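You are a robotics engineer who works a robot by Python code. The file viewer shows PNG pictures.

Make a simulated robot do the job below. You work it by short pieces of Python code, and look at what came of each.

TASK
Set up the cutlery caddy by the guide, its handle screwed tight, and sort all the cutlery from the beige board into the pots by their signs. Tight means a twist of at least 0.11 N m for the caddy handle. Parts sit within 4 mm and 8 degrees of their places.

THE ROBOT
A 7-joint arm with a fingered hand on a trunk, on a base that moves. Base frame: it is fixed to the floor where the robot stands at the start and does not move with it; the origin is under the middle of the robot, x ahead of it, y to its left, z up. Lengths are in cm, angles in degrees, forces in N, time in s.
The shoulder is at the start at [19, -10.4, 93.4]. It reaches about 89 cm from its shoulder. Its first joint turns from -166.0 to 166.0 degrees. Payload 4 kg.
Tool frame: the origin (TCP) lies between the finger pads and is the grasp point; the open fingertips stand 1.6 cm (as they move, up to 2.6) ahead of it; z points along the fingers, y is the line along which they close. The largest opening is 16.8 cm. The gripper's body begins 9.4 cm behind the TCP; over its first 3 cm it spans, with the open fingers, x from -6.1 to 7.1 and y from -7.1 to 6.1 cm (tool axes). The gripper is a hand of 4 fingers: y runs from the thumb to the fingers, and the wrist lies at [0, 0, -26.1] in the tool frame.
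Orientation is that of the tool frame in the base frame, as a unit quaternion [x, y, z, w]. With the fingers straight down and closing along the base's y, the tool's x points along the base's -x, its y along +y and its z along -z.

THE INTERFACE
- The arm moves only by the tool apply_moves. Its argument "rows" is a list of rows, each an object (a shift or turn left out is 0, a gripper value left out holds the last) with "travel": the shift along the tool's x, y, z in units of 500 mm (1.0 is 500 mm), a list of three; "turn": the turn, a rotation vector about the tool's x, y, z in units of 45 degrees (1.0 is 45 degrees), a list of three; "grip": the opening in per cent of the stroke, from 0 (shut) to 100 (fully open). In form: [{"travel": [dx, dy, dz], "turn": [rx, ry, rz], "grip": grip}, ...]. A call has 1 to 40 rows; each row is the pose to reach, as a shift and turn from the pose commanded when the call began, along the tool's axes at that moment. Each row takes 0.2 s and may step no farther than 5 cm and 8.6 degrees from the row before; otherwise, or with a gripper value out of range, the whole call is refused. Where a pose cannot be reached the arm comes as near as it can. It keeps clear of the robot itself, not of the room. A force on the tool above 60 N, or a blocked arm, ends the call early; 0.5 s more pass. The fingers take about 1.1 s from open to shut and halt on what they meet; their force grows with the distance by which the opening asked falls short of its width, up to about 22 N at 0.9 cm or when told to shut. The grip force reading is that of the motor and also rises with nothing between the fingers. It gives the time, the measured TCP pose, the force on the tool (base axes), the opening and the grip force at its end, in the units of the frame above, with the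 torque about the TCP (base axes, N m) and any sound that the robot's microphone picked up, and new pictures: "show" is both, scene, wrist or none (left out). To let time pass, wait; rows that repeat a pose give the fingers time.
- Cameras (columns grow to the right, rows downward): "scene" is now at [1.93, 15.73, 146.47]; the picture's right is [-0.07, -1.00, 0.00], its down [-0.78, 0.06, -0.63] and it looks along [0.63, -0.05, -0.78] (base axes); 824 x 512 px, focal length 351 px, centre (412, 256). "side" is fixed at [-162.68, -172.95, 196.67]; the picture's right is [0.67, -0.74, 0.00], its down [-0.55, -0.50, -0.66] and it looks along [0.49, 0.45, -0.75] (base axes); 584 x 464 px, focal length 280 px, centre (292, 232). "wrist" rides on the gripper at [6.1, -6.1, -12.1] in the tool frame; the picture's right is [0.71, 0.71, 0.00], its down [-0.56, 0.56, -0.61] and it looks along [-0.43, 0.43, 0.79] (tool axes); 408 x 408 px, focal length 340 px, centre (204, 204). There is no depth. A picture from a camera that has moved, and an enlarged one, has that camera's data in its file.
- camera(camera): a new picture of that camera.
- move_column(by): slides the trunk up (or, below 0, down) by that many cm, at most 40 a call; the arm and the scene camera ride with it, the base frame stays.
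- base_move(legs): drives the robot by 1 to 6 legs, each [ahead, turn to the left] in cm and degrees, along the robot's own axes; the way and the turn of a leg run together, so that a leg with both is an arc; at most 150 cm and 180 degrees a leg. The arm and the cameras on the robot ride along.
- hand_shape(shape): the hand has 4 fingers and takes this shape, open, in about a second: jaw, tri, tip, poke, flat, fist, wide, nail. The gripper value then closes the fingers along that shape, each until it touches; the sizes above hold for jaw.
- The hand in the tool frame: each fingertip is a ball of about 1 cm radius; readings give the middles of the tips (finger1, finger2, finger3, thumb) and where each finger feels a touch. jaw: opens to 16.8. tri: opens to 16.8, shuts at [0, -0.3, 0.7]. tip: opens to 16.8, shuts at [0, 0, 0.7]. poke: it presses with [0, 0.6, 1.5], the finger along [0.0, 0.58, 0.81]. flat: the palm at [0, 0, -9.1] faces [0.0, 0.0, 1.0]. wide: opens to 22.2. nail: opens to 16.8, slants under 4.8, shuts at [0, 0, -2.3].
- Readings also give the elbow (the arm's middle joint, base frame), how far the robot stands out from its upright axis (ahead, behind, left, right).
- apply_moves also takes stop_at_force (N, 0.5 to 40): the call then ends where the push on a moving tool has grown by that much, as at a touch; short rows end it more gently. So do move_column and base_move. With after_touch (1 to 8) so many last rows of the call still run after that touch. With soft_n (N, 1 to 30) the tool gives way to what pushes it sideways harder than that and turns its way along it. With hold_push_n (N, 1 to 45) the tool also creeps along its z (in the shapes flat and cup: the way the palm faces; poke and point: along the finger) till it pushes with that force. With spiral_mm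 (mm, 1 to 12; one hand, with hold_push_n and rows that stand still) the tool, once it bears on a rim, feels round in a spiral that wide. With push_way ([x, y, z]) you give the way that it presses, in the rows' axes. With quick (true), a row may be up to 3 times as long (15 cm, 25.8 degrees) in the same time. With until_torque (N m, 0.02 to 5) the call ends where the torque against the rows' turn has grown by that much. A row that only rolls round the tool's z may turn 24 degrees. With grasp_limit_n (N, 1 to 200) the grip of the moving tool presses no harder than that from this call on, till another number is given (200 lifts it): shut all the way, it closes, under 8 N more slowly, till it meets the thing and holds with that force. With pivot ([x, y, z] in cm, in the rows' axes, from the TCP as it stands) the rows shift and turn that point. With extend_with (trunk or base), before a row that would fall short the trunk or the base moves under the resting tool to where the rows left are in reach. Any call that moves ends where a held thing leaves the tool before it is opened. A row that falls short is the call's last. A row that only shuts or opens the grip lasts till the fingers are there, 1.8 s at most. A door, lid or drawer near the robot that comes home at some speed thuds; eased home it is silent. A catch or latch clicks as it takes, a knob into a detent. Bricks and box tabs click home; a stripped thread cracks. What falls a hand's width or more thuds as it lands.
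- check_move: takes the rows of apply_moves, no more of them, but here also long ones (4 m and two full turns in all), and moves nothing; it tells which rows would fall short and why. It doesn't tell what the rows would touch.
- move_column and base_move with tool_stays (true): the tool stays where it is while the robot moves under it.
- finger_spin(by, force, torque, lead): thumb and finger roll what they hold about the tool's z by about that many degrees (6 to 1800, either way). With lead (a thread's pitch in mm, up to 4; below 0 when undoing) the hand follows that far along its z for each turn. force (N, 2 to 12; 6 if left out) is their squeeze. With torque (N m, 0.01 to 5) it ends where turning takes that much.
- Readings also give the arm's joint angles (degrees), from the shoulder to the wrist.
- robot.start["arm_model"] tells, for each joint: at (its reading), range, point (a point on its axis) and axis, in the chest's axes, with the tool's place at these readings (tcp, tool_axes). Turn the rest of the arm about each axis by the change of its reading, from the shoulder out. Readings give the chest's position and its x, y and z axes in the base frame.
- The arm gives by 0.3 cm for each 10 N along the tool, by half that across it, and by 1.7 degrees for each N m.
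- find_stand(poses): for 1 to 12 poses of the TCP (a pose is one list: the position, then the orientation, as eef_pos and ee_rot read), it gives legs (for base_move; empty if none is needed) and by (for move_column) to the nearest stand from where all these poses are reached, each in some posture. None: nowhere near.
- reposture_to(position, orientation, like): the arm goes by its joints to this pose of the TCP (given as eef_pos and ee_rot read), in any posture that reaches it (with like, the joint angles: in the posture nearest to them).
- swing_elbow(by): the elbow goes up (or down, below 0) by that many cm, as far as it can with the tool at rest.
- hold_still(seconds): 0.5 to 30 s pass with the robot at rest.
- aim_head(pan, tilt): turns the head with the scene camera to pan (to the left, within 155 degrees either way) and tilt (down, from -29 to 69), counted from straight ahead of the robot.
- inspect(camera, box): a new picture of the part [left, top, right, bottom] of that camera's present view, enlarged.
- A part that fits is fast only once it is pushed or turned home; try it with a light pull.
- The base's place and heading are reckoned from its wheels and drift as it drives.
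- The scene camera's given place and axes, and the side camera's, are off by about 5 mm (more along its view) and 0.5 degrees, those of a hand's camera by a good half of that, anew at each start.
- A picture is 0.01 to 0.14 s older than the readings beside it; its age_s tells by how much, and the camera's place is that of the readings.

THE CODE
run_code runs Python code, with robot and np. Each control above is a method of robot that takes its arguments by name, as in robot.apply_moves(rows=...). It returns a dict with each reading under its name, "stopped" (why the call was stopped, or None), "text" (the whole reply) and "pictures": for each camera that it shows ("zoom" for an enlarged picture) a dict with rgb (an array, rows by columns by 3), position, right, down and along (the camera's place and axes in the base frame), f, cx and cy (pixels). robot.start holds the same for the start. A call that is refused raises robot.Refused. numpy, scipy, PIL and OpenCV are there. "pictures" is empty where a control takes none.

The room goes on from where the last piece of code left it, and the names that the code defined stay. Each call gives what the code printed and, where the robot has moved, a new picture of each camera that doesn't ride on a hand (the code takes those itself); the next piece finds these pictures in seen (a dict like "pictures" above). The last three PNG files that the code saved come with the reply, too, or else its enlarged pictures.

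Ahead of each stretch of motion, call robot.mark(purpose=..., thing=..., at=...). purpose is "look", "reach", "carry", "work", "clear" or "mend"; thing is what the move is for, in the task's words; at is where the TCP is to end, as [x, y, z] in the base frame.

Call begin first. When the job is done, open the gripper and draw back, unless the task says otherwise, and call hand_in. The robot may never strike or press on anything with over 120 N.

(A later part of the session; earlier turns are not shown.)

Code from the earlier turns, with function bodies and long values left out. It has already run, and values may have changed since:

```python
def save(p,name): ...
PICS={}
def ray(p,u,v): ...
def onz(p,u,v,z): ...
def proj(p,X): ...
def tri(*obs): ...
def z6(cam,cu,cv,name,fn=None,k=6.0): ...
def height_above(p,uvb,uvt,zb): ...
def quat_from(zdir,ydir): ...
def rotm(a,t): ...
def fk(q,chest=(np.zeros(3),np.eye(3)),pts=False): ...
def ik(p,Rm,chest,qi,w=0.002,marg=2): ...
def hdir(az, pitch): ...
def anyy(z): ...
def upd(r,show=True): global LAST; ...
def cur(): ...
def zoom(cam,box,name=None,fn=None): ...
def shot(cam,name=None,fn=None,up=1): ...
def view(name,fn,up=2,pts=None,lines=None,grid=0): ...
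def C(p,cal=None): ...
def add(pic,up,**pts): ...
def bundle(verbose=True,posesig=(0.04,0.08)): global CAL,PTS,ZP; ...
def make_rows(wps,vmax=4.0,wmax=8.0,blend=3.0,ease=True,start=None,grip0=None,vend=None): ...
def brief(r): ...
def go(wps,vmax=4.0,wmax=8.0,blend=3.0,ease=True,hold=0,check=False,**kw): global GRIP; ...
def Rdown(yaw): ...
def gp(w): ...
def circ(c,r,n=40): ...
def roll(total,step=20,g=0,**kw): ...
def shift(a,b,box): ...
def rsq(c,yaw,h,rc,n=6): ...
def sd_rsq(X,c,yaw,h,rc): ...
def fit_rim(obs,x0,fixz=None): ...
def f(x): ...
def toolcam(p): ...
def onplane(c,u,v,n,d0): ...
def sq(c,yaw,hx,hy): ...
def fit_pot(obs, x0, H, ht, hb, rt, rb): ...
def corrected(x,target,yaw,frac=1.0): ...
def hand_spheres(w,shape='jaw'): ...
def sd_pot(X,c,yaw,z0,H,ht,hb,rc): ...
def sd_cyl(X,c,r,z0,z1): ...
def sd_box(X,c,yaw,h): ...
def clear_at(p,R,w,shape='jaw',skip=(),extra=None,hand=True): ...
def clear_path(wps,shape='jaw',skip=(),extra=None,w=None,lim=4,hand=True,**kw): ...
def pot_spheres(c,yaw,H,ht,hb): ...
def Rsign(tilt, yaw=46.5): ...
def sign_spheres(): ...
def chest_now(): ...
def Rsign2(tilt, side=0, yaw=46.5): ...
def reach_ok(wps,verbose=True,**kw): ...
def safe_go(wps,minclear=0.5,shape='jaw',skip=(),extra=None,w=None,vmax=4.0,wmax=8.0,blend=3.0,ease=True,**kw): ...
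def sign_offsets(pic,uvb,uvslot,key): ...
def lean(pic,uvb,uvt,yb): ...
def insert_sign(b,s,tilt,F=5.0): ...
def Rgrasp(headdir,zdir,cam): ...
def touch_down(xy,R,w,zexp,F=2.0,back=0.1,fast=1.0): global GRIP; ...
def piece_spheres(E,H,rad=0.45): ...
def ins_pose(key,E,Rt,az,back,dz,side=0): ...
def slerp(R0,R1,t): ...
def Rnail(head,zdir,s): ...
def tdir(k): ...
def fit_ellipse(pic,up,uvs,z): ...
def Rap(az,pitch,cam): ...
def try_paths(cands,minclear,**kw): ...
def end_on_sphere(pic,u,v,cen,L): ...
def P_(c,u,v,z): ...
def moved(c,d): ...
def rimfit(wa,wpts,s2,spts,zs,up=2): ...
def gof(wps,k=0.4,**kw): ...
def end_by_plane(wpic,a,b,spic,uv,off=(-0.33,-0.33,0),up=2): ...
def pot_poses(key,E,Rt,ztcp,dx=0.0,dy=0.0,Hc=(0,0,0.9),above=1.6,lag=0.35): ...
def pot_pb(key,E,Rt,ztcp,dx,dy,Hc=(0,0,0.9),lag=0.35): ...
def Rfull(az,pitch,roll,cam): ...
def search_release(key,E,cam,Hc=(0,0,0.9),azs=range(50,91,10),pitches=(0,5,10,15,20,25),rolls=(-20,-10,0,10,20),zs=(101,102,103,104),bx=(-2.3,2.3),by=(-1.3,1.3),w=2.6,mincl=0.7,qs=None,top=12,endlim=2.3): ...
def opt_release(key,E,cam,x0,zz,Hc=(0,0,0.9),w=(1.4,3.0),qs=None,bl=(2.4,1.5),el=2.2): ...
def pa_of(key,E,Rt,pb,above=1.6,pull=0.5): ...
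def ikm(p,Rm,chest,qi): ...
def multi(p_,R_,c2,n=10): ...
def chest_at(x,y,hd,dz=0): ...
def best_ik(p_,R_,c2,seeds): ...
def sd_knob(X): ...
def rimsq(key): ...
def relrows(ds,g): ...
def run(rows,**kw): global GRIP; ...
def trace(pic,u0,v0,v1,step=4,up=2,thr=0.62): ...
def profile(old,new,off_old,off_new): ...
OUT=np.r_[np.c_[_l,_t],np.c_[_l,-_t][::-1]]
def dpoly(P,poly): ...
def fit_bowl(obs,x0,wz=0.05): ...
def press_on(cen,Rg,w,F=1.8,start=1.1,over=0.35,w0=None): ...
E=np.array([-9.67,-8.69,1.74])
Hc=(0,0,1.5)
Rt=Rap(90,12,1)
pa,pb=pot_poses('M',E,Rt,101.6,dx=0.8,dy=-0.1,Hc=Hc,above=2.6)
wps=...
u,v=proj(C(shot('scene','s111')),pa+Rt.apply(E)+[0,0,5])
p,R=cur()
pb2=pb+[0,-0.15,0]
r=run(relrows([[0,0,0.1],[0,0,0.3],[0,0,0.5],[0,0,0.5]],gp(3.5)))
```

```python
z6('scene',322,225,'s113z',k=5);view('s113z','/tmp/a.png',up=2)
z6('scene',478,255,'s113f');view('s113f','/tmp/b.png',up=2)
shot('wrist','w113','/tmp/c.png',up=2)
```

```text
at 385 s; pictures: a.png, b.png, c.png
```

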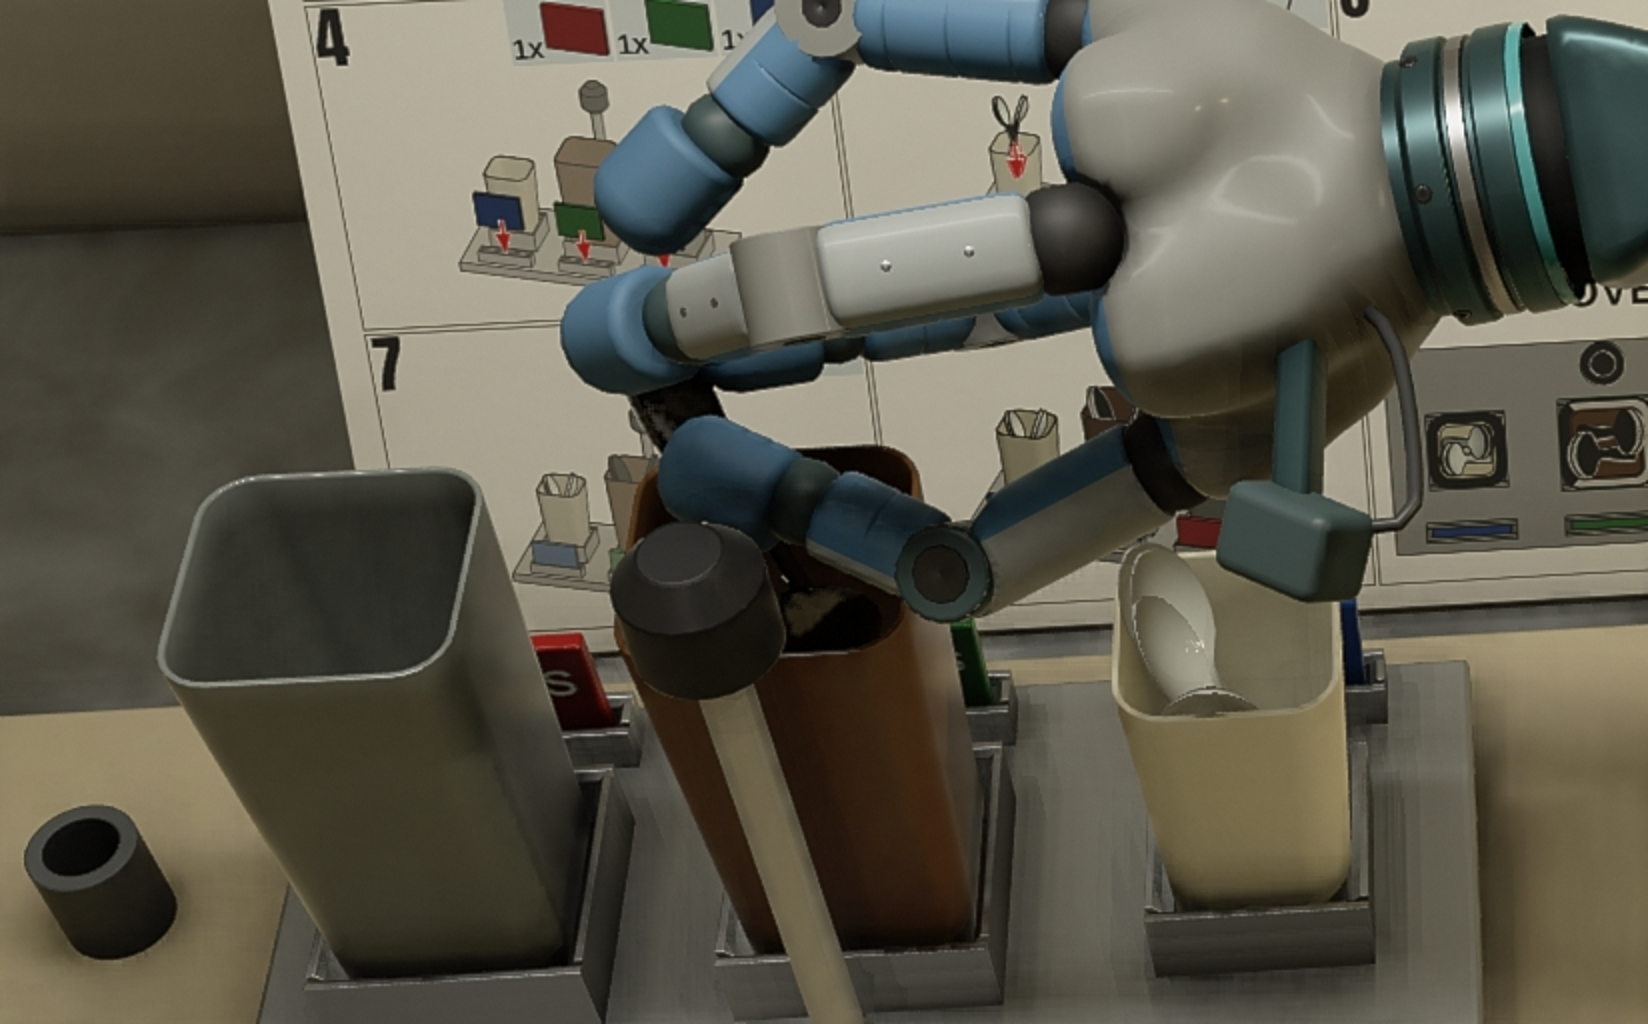

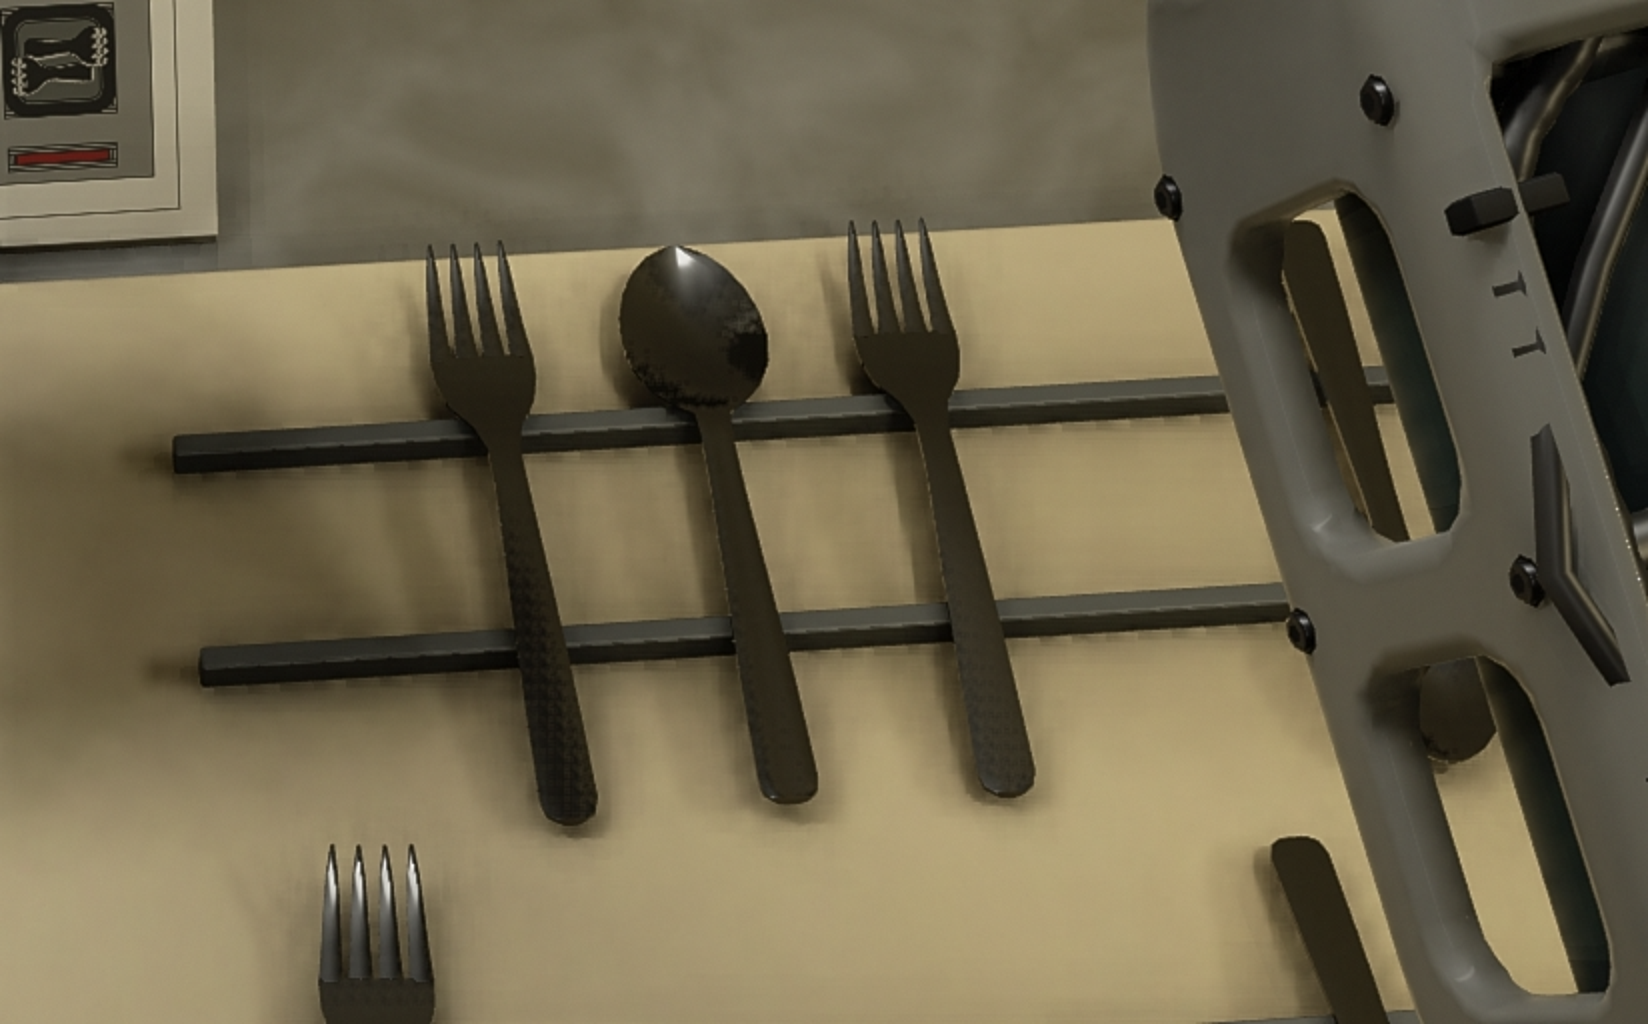

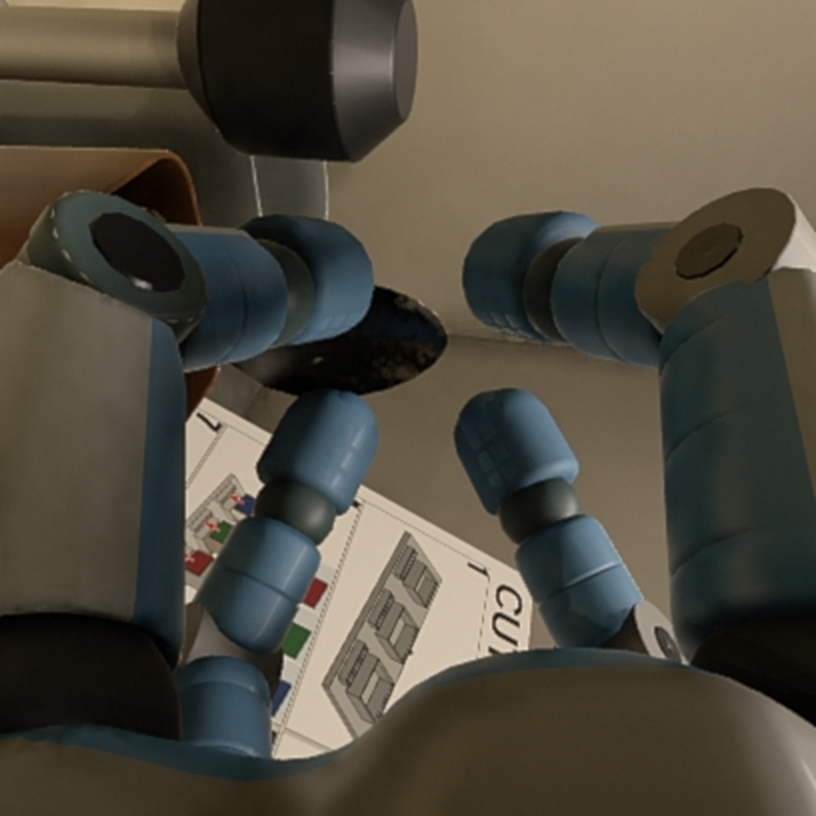

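```python
cw=C(PICS['w113'])
o,d=ray(cw,447/2,340/2)
for x in (69,69.5,70,70.5,71,71.5,72):
    print((o+d*(x-o[0])/d[0]).round(2))
o2,d2=ray(cw,350/2,283/2);o3,d3=ray(cw,350/2,394/2)
for y in (22,23,24,25): 
    a=o2+d2*(y-o2[1])/d2[1];b=o3+d3*(y-o3[1])/d3[1];print(y,a.round(2),b.round(2),round(np.linalg.norm(a-b),2))
cs=C(PICS['s113z'])
for uv in[(632,398),(722,400)]:
    o,d=ray(cs,uv[0]/2,uv[1]/2)
    print([ (o+d*(x-o[0])/d[0]).round(1) for x in (69,70.5,72)])
shot('wrist','w113b','/tmp/c.png',up=2)
print(OUT.min(0),OUT.max(0))
```

```text
[ 69.    20.12 103.01]
[ 69.5   20.92 102.9 ]
[ 70.    21.71 102.78]
[ 70.5   22.5  102.67]
[ 71.    23.29 102.55]
[ 71.5   24.09 102.44]
[ 72.    24.88 102.32]
22 [ 68.99  22.   100.48] [ 72.12  22.   100.33] 3.14
23 [ 69.53  23.   100.17] [ 72.9  23.  100. ] 3.37
24 [70.07 24.   99.85] [73.67 24.   99.67] 3.61
25 [70.61 25.   99.54] [74.45 25.   99.34] 3.85
[array([ 69. ,  22. , 101.3]), array([70.5, 22.6, 99.9]), array([72. , 23.2, 98.5])]
[array([ 69. ,  20.2, 101.2]), array([70.5, 20.7, 99.8]), array([72. , 21.2, 98.3])]
[-2.61 -1.64] [2.75 1.64]
at 385 s; pictures: c.png
```

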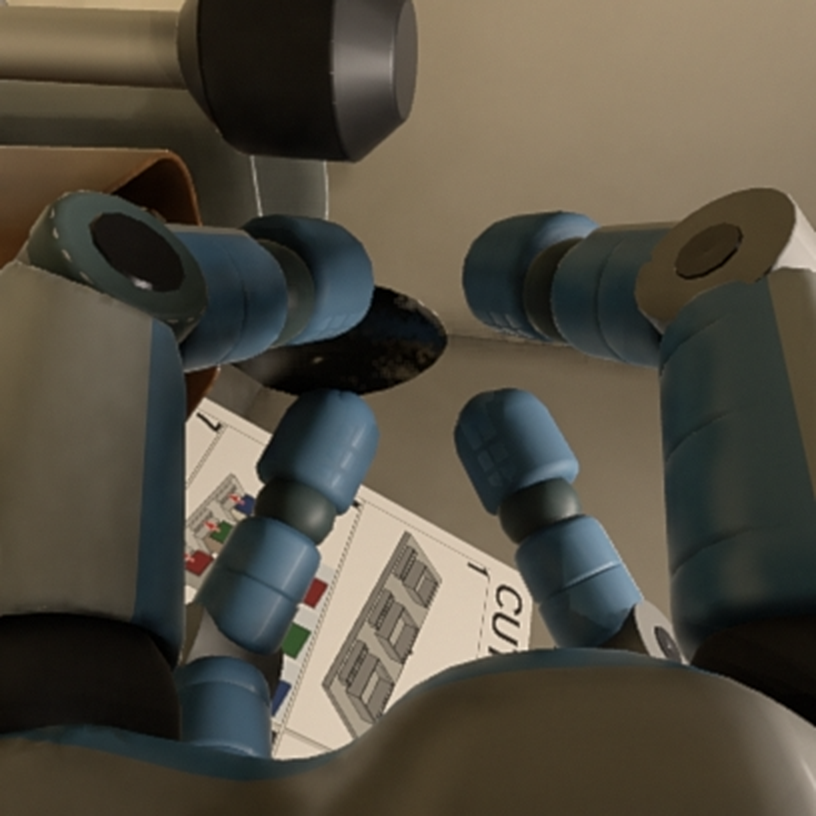

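```python
p,R=cur()
print({k:round(v,1) for k,v in clear_at(p+[0.15,-0.5,0.3],R,4.7).items() if v<3})
r=run(relrows([[0.05,-0.1,0.1],[0.1,-0.3,0.2],[0.15,-0.5,0.3],[0.15,-0.5,0.3]],gp(4.7)))
z6('scene',322,225,'s114z',k=5);view('s114z','/tmp/a.png',up=2)
shot('wrist','w114','/tmp/c.png',up=2)
```

```text
{'rod': 2.3, 'knob': 1.2, 'brown': 2.6, 'spoons': 0.4}
t 385.6 pos [ 70.37  20.1  102.62] z [-0.    0.98 -0.21] y [0.7  0.15 0.69] | F [0.5, 0.1, -0.2] T [0.02, 0.01, -0.03] w 4.67 gf 0.1 | q [33.7, -47.7, 49.3, 87.4, -70.7, -2.5, 0.1] | stop: None
    joints allow a turn about the tool's z of: [180.0, -210.0]
[[3.32, 0.0, 0.74], [0.03, 3.29, 0.75], [-3.29, 0.02, 0.69], [-0.02, -3.28, 0.61]]
at 386 s; pictures: scene, side, a.png, c.png
```

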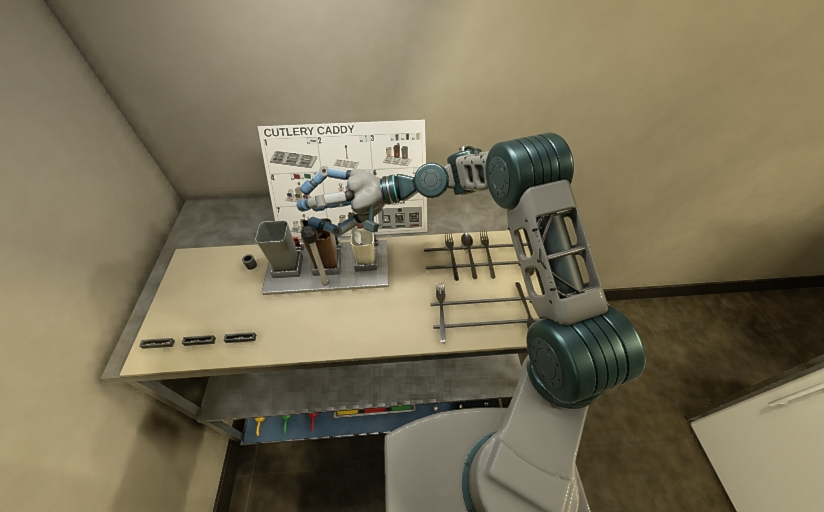

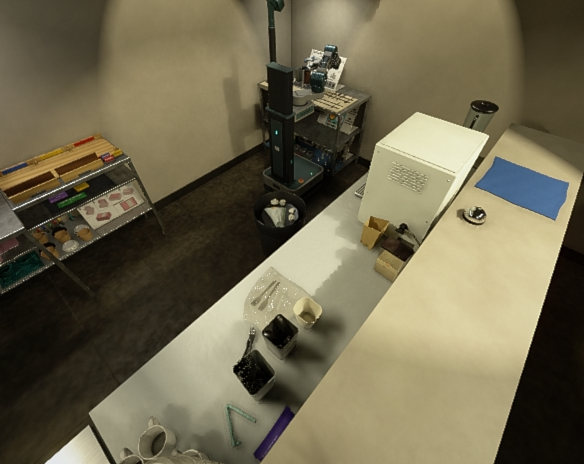

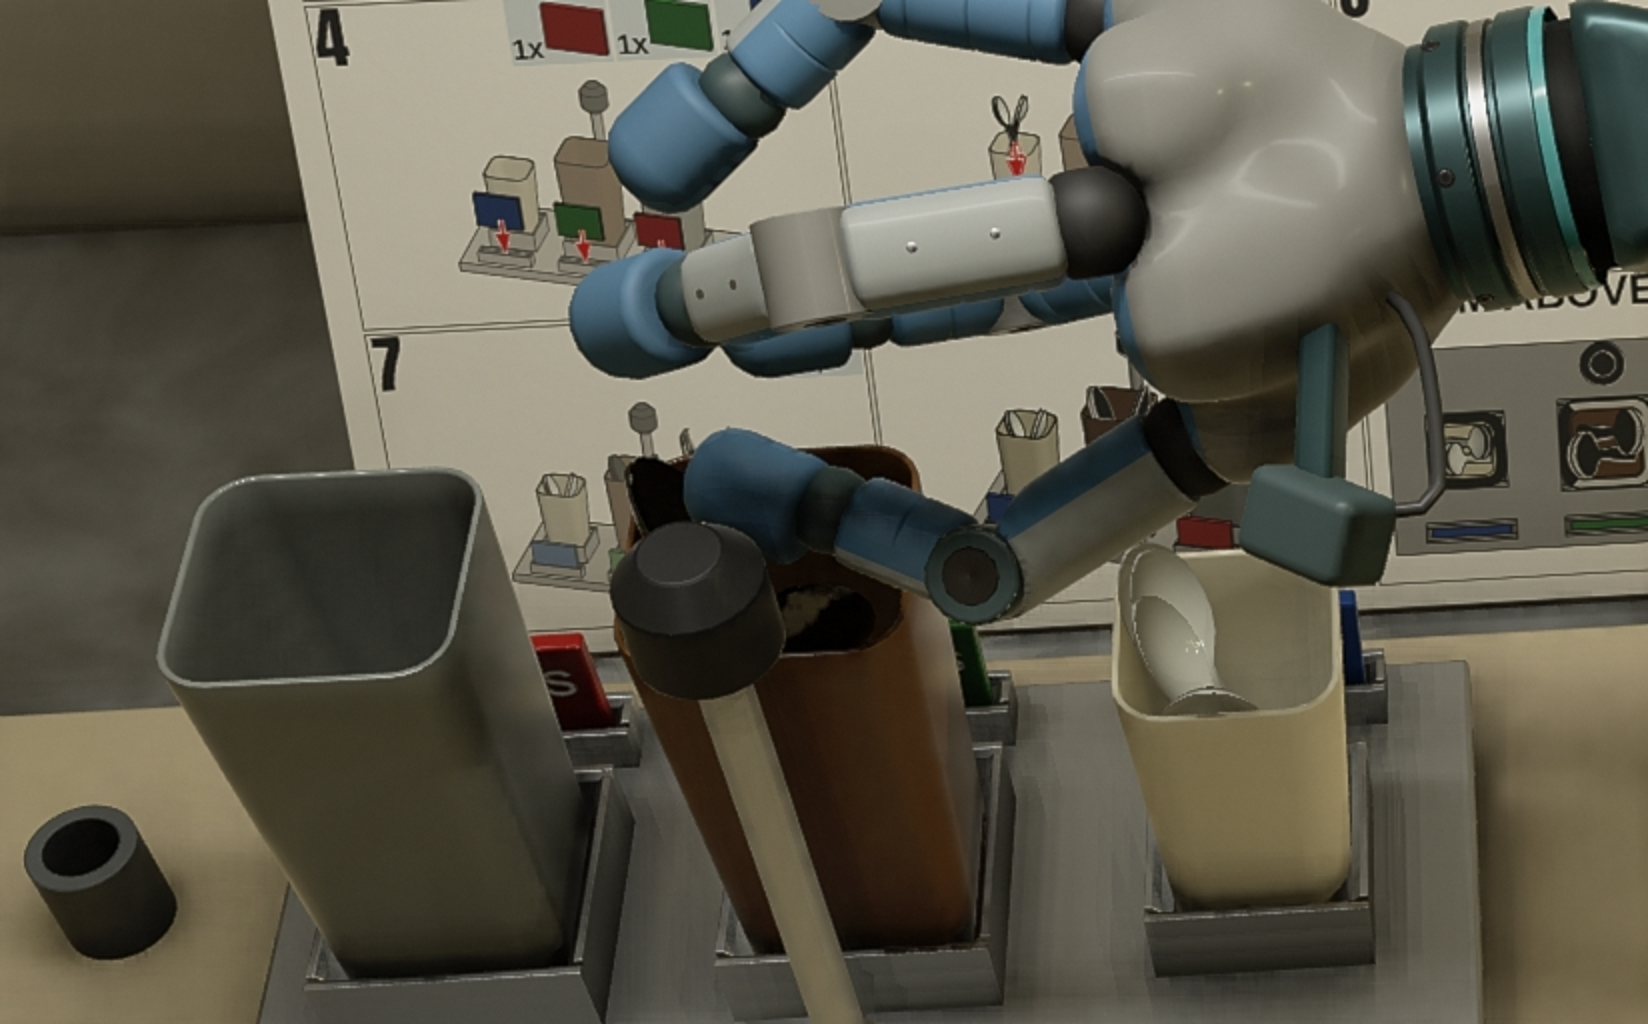

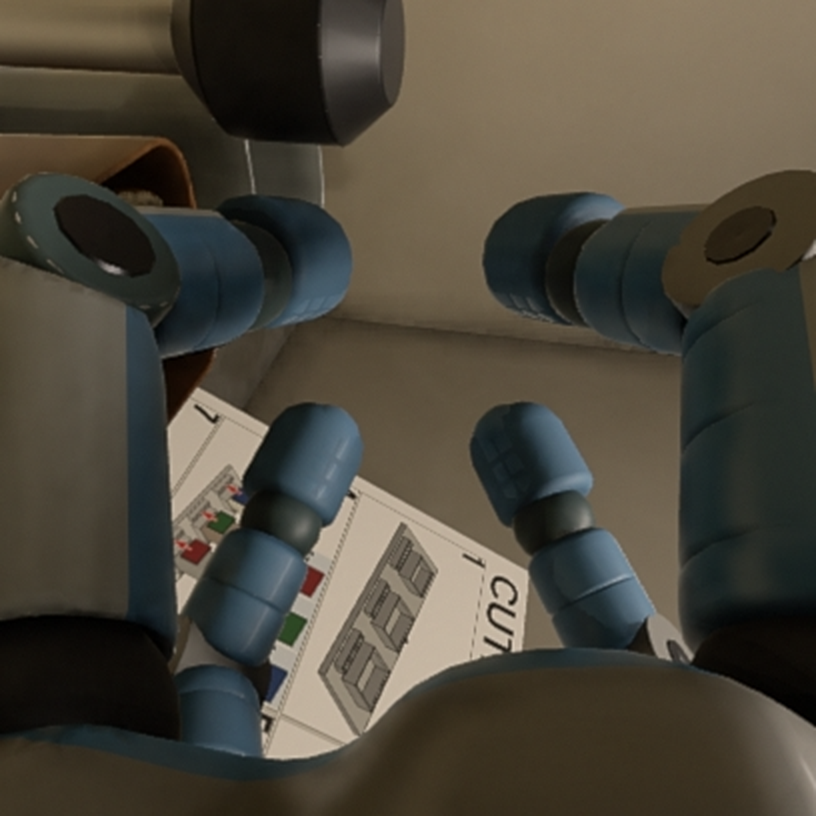

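```python
cs=C(PICS['s113f'])
ptsE=[(678,246),(650,256),(630,280),(620,320),(625,355),(645,385),(705,252),(735,275),(758,305),(767,345),(762,375),(745,398)]
for z0 in (82.2,82.5):
    xb=fit_bowl([(cs,ptsE)],[76,-16.3,z0,2],wz=1)
print(P_(cs,790,802,82.5),P_(cs,678,246,82.6))
```

```text
bowl [ 76.54 -16.66  82.2    1.51   2.28  -5.14] rms 0.019
bowl [ 76.29 -16.58  82.5    1.4    2.61  -4.92] rms 0.02
[ 63.3  -16.68  82.5 ] [ 78.82 -16.6   82.6 ]
at 386 s; pictures: none, as the robot has not moved
```

```python
p,R=cur()
Rg=Rap(1,98,1);zd=Rg.apply([0,0,1]);cen=np.array([76.3,-16.65,82.1])
ph=cen-(1.55+2.6)*zd
wps=[(p+[0.3,-2.5,2.5],Rap(88,15,1),gp(4.0),2.0),(np.array([71,2,102.]),Rap(60,50,1),gp(3.0)),(ph+[-0.5,3,5],Rap(8,92,1),gp(3.0)),(ph,Rg,gp(3.0),2.0)]
robot.mark(purpose='reach',thing='spoon',at=(cen-1.55*zd).tolist())
r=safe_go(wps,minclear=0.3)
shot('wrist','w115','/tmp/c.png',up=2)
```

```text
20 rows; clearances: {'table': (3.0, 19), 'guide': (3.0, 19), 'rod': (2.4, 0), 'knob': (1.2, 0), 'brown': (2.9, 0), 'spoons': (0.8, 0)}
t 390.0 pos [ 76.93 -16.7   86.05] z [-0.14 -0.   -0.99] y [ 0.71 -0.7  -0.1 ] | F [-0.4, -0.5, 0.1] T [0.0, -0.01, 0.04] w 3.04 gf 0.2 | q [25.7, -29.5, 44.7, 78.6, -1.6, 64.6, 50.7] | stop: None
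    joints allow a turn about the tool's z of: [130.0, -230.0]
at 390 s; pictures: scene, side, c.png
```

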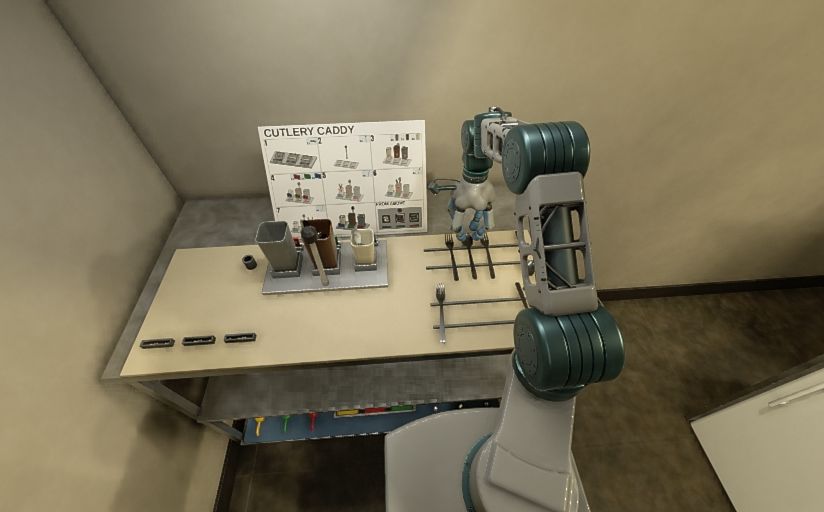

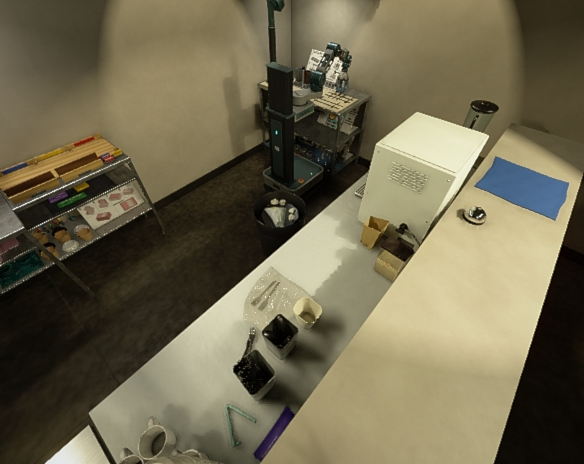

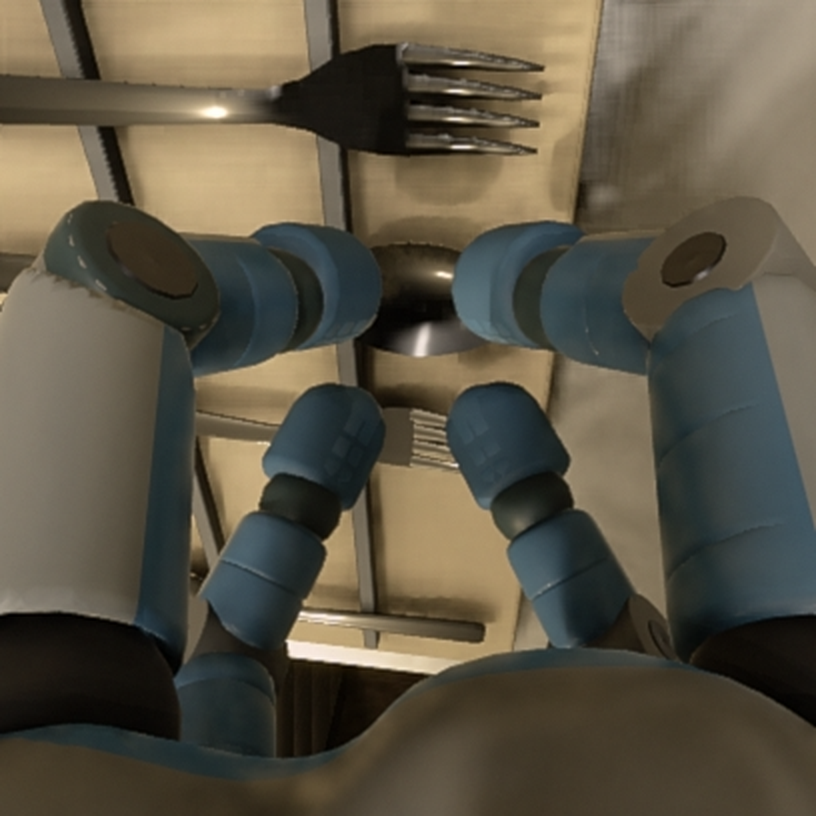

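```python
z6('wrist',208,150,'w115z',k=4);view('w115z','/tmp/a.png',up=2)
z6('wrist',200,60,'w115f',k=2.5);view('w115f','/tmp/b.png',up=2)
z6('scene',322,235,'s115z',k=6);view('s115z','/tmp/c.png',up=2)
```

```text
at 390 s; pictures: a.png, b.png, c.png
```

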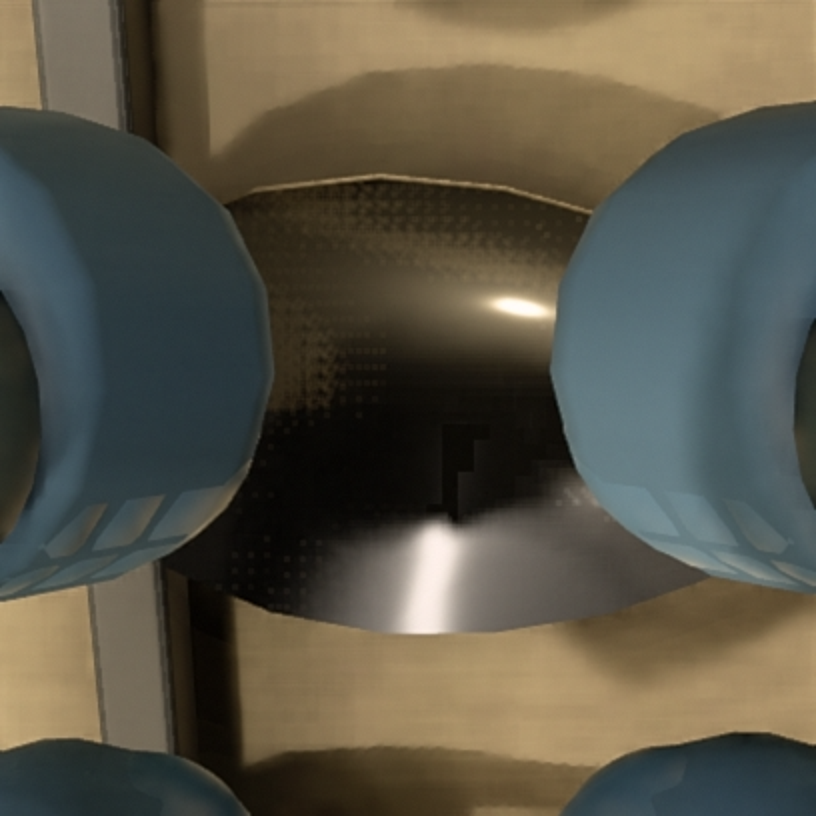

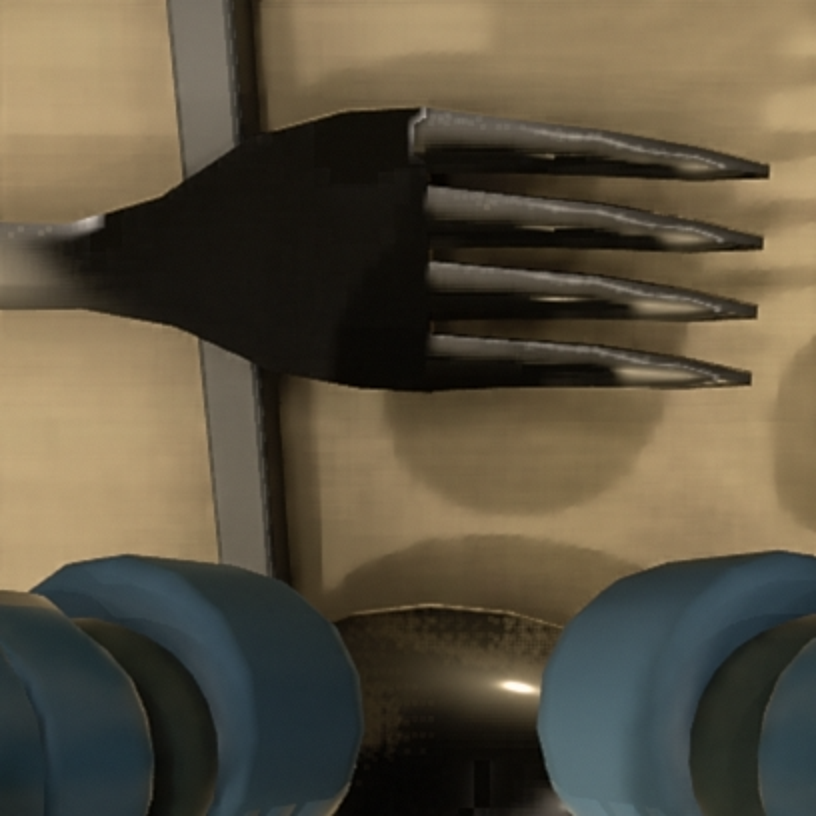

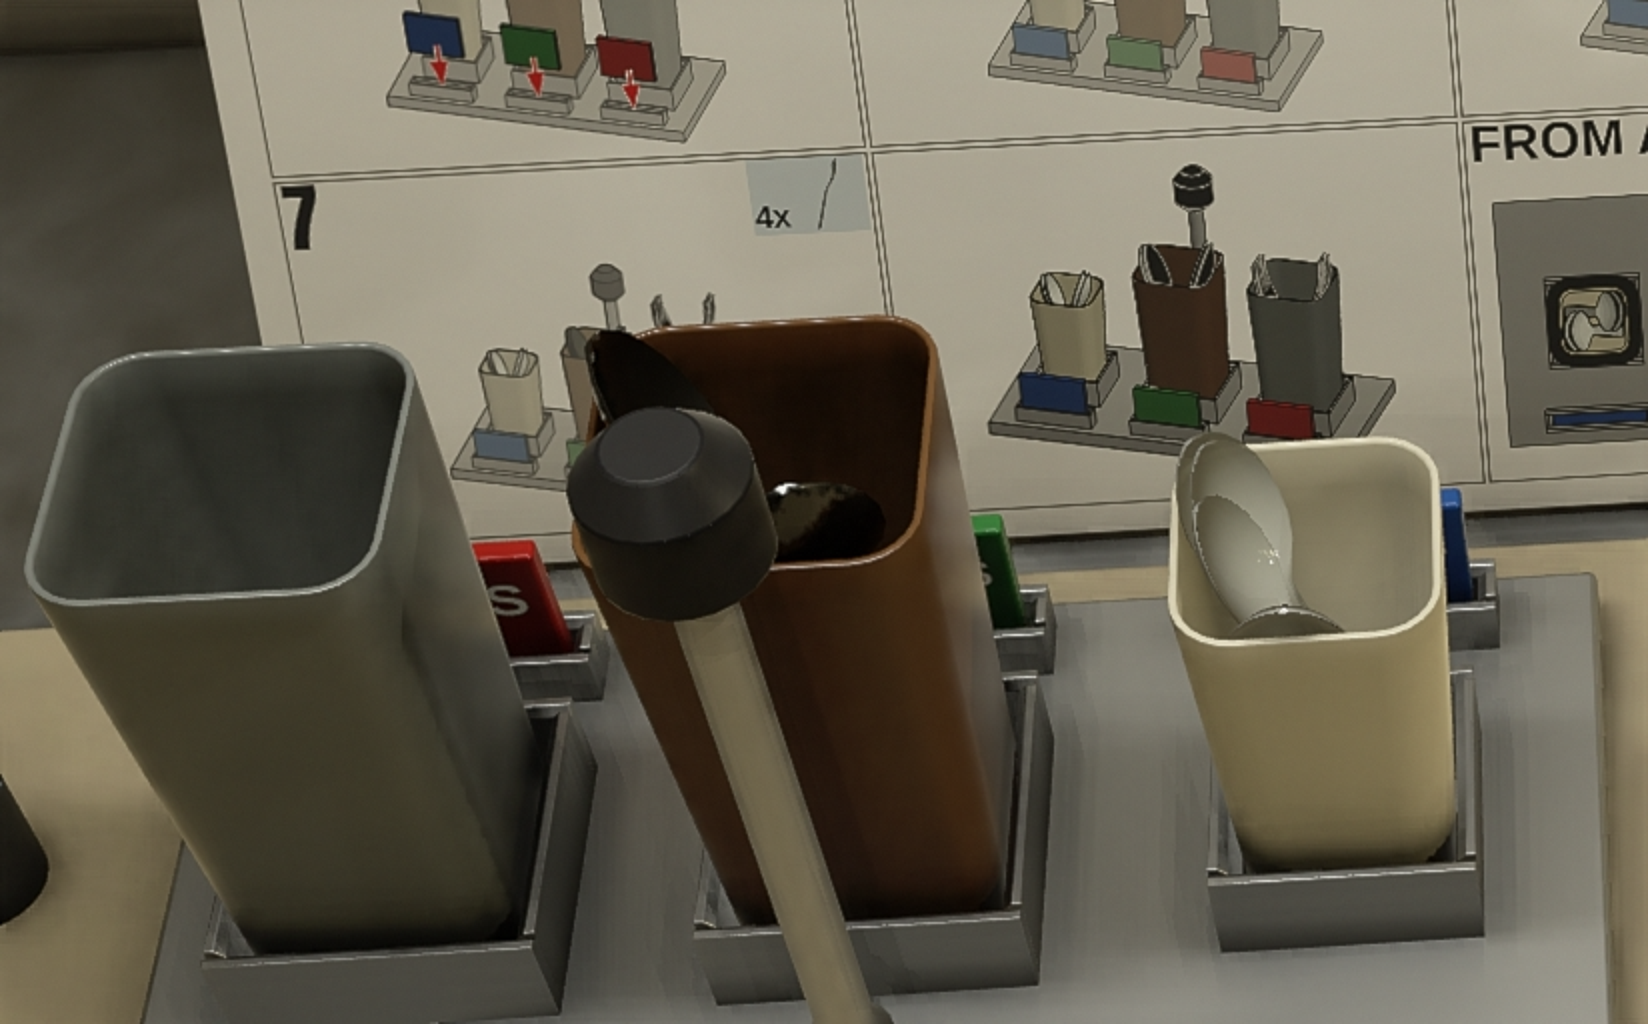

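```python
cw=C(PICS['w115z'])
ptsW=[(228,204),(255,189),(380,173),(510,187),(590,211),(165,567),(270,612),(395,633),(490,631),(610,612),(710,577)]
for z0 in(82.3,82.5):
    fit_bowl([(cw,ptsW)],[76.3,-16.6,z0,1],wz=1)
xb=fit_bowl([(cw,ptsW),(cs,ptsE)],[76.3,-16.6,82.5,1],wz=0.05)
print('rail',P_(cw,42,60,81.95),P_(cw,120,60,81.95),P_(cw,100,700,81.95),P_(cw,168,700,81.95))
```

```text
bowl [ 76.54 -16.71  82.3    1.1    2.88  -1.47] rms 0.015
bowl [ 76.57 -16.61  82.5    1.14   3.09   0.08] rms 0.015
bowl [ 76.51 -16.68  82.29   0.51   3.11  -2.86] rms 0.039
rail [ 74.06 -14.62  81.95] [ 74.56 -14.58  81.95] [ 74.19 -19.45  81.95] [ 74.7  -19.39  81.95]
at 390 s; pictures: none, as the robot has not moved
```

```python
cen=np.array([76.55,-16.68,82.1])
r=press_on(cen,Rg,3.0)
print(r['text'][:400])
z6('wrist',204,165,'w116z',k=3);view('w116z','/tmp/a.png',up=2)
z6('scene',470,255,'s116z',k=6);view('s116z','/tmp/c.png',up=2)
```

```text
t 393.1 pos [ 76.67 -16.66  83.43] z [-0.14 -0.   -0.99] y [ 0.71 -0.69 -0.1 ] | F [0.4, 0.4, 0.6] T [-0.04, 0.01, -0.02] w 3.07 gf 0.0 | q [25.7, -29.5, 47.2, 79.6, -1.3, 61.0, 50.4] | stop: stopped in row 11: the force on the tool changed by as much as was asked; the commanded pose now lies on the row's line, as far along as the tool got
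    touch: [-, -, [-2.1, -0.12, 1.5], [-0.18, -2.1, 1.41]]
    joints allow a turn about the tool's z of: [130.0, -230.0]
    stopped in row 11: the force on the tool changed by as much as was asked; the commanded pose now lies on the row's line, as far along as the tool got
[[2.55, 0.01, 0.72], [0.0, 2.48, 0.68], [-2.39, -0.03, 0.72], [-0.01, -2.4, 0.72]] planned [ 76.77 -16.68  83.63]
time_s: 393.1
eef_pos: [76.67, -16.66, 83.43]
ee_rot: [0.918, 0.39, -0.063, -0.026]
force: [0.4, 0.4, 0.6]
ft_torque: [-0.04, 0.01, -0.02]
width: 3.07
grip_force: 0.0
shape: jaw
fingertips: [[2.55, 0.01, 0.72], [0.0, 2.48, 0.68], [-2.39, -0.03, 0.72], [-0.01, -2.4, 0.72]]
touch: [-, -, [-2.1, -0.12, 1.5], [-0.18, -2.1, 1.41]]
joint angles: [25.7, -29.5, 47.2, 79.6, -1.3, 61.0, 50.4]
elbow: [55.53,
at 393 s; pictures: scene, side, a.png, c.png
```

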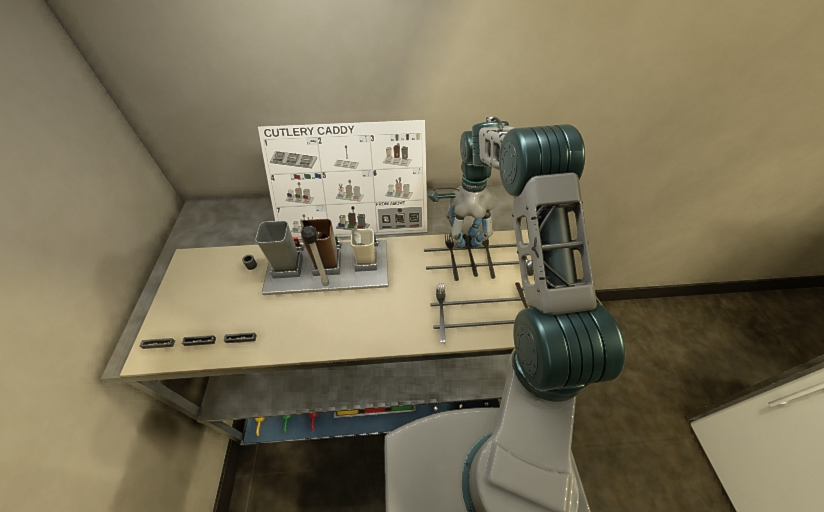

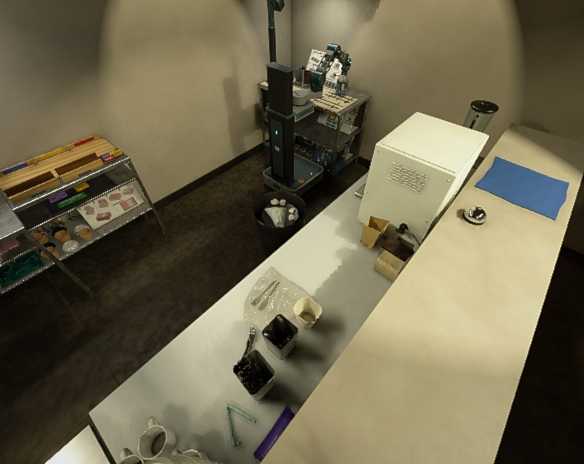

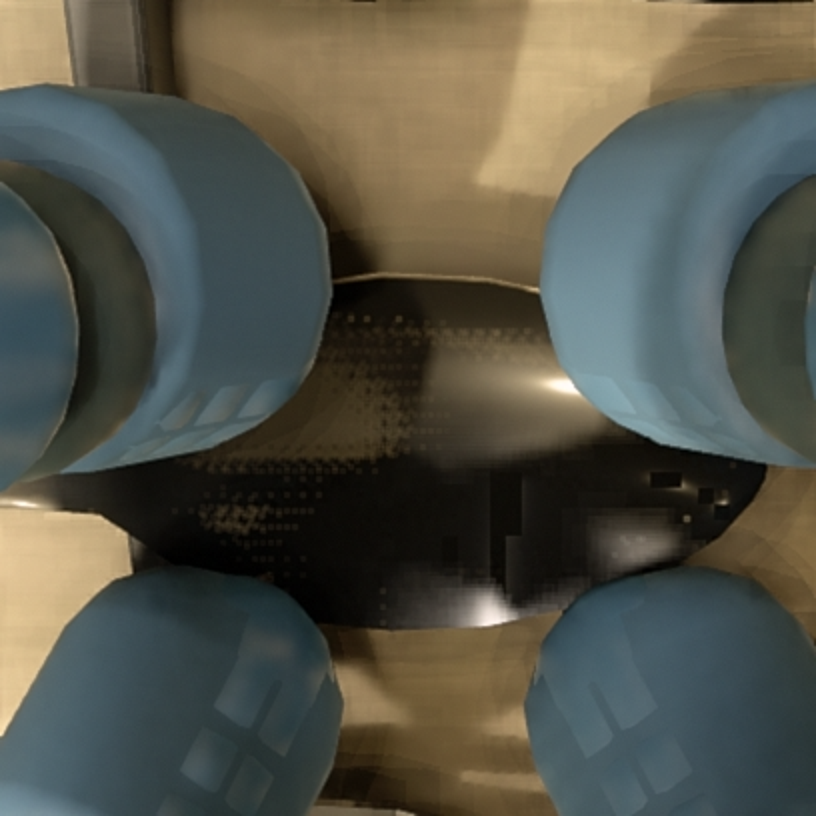

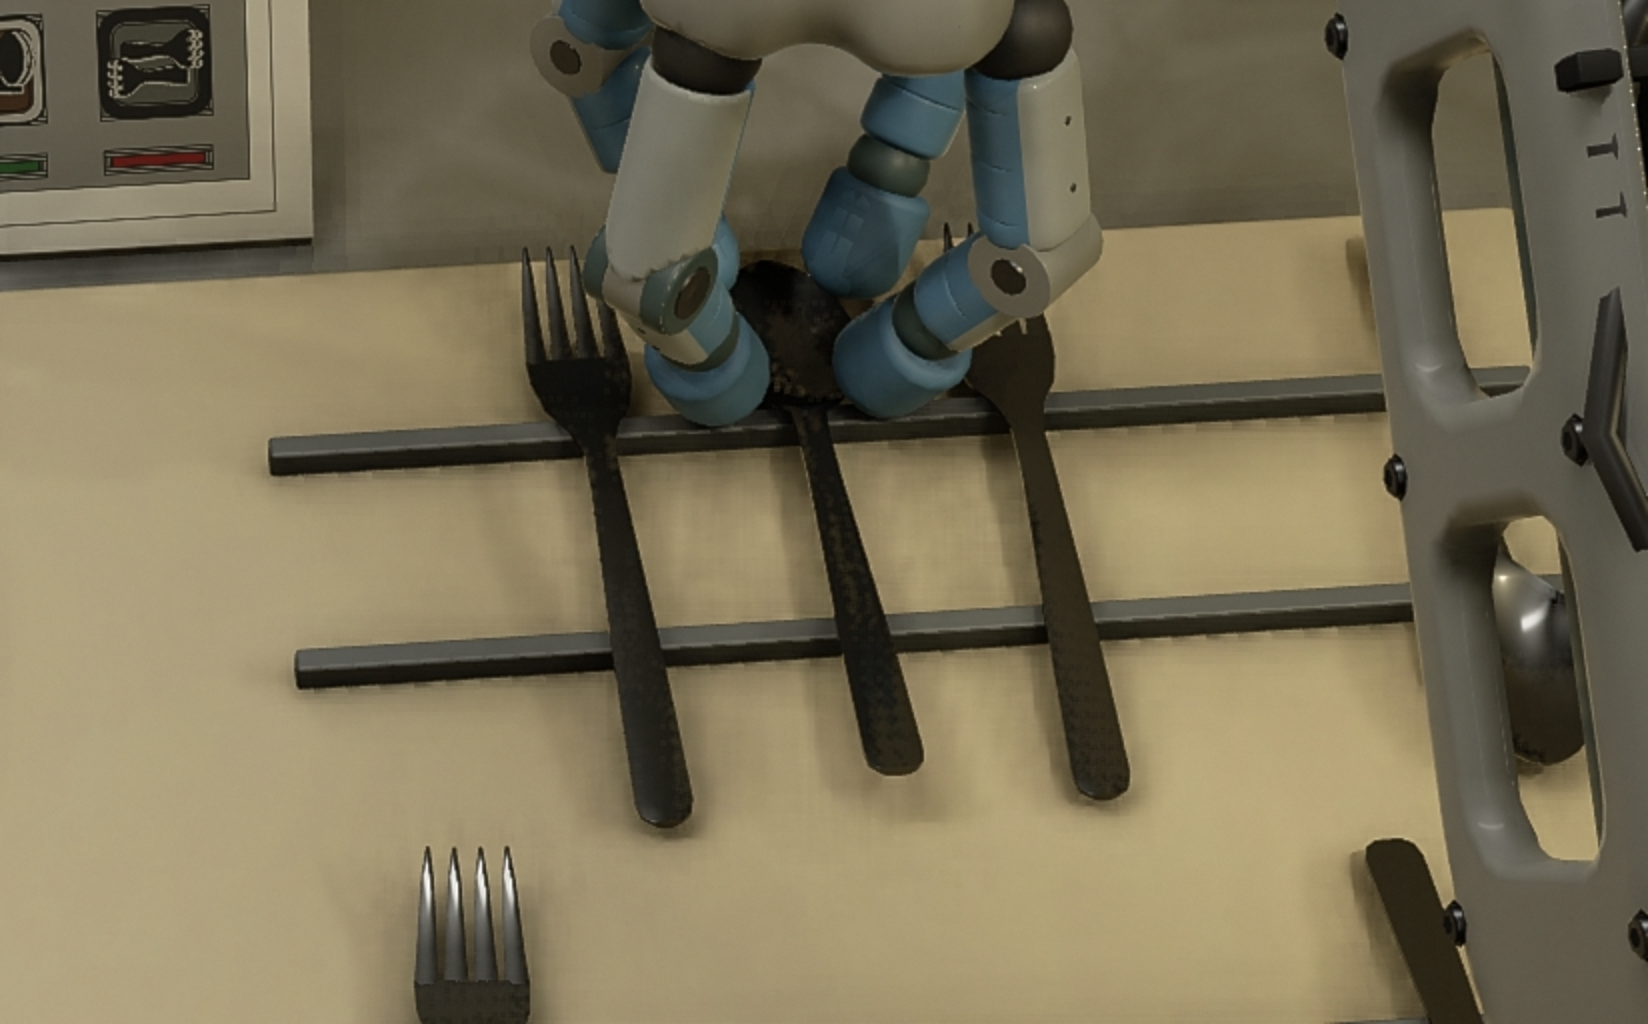

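```python
r=run(relrows([[0,0,.03],[0,0,.06],[0,0,.08]]+[[0,0,.08]]*4,0),grasp_limit_n=2.5)
z6('wrist',204,165,'w117z',k=3);view('w117z','/tmp/a.png',up=2)
```

```text
t 394.8 pos [ 76.75 -16.64  83.68] z [-0.14 -0.   -0.99] y [ 0.71 -0.69 -0.1 ] | F [0.2, -1.2, 1.4] T [0.03, 0.02, 0.04] w 2.72 gf 2.6 | q [25.7, -29.5, 46.9, 79.7, -1.3, 61.2, 50.3] | stop: stopped in row 7: the held thing left the tool; the commanded pose is now the measured one
    mean force: [-0.23, -0.55, 1.08]
    touch: [[2.08, 0.24, 1.55], [0.38, 2.0, 1.57], [-1.92, -0.08, 1.55], -]
    joints allow a turn about the tool's z of: [130.0, -230.0]
    stopped in row 7: the held thing left the tool; the commanded pose is now the measured one
[[2.07, 0.02, 0.67], [0.03, 1.81, 0.61], [-2.03, -0.02, 0.71], [-0.08, -2.26, 0.55]]
at 395 s; pictures: scene, side, a.png
```

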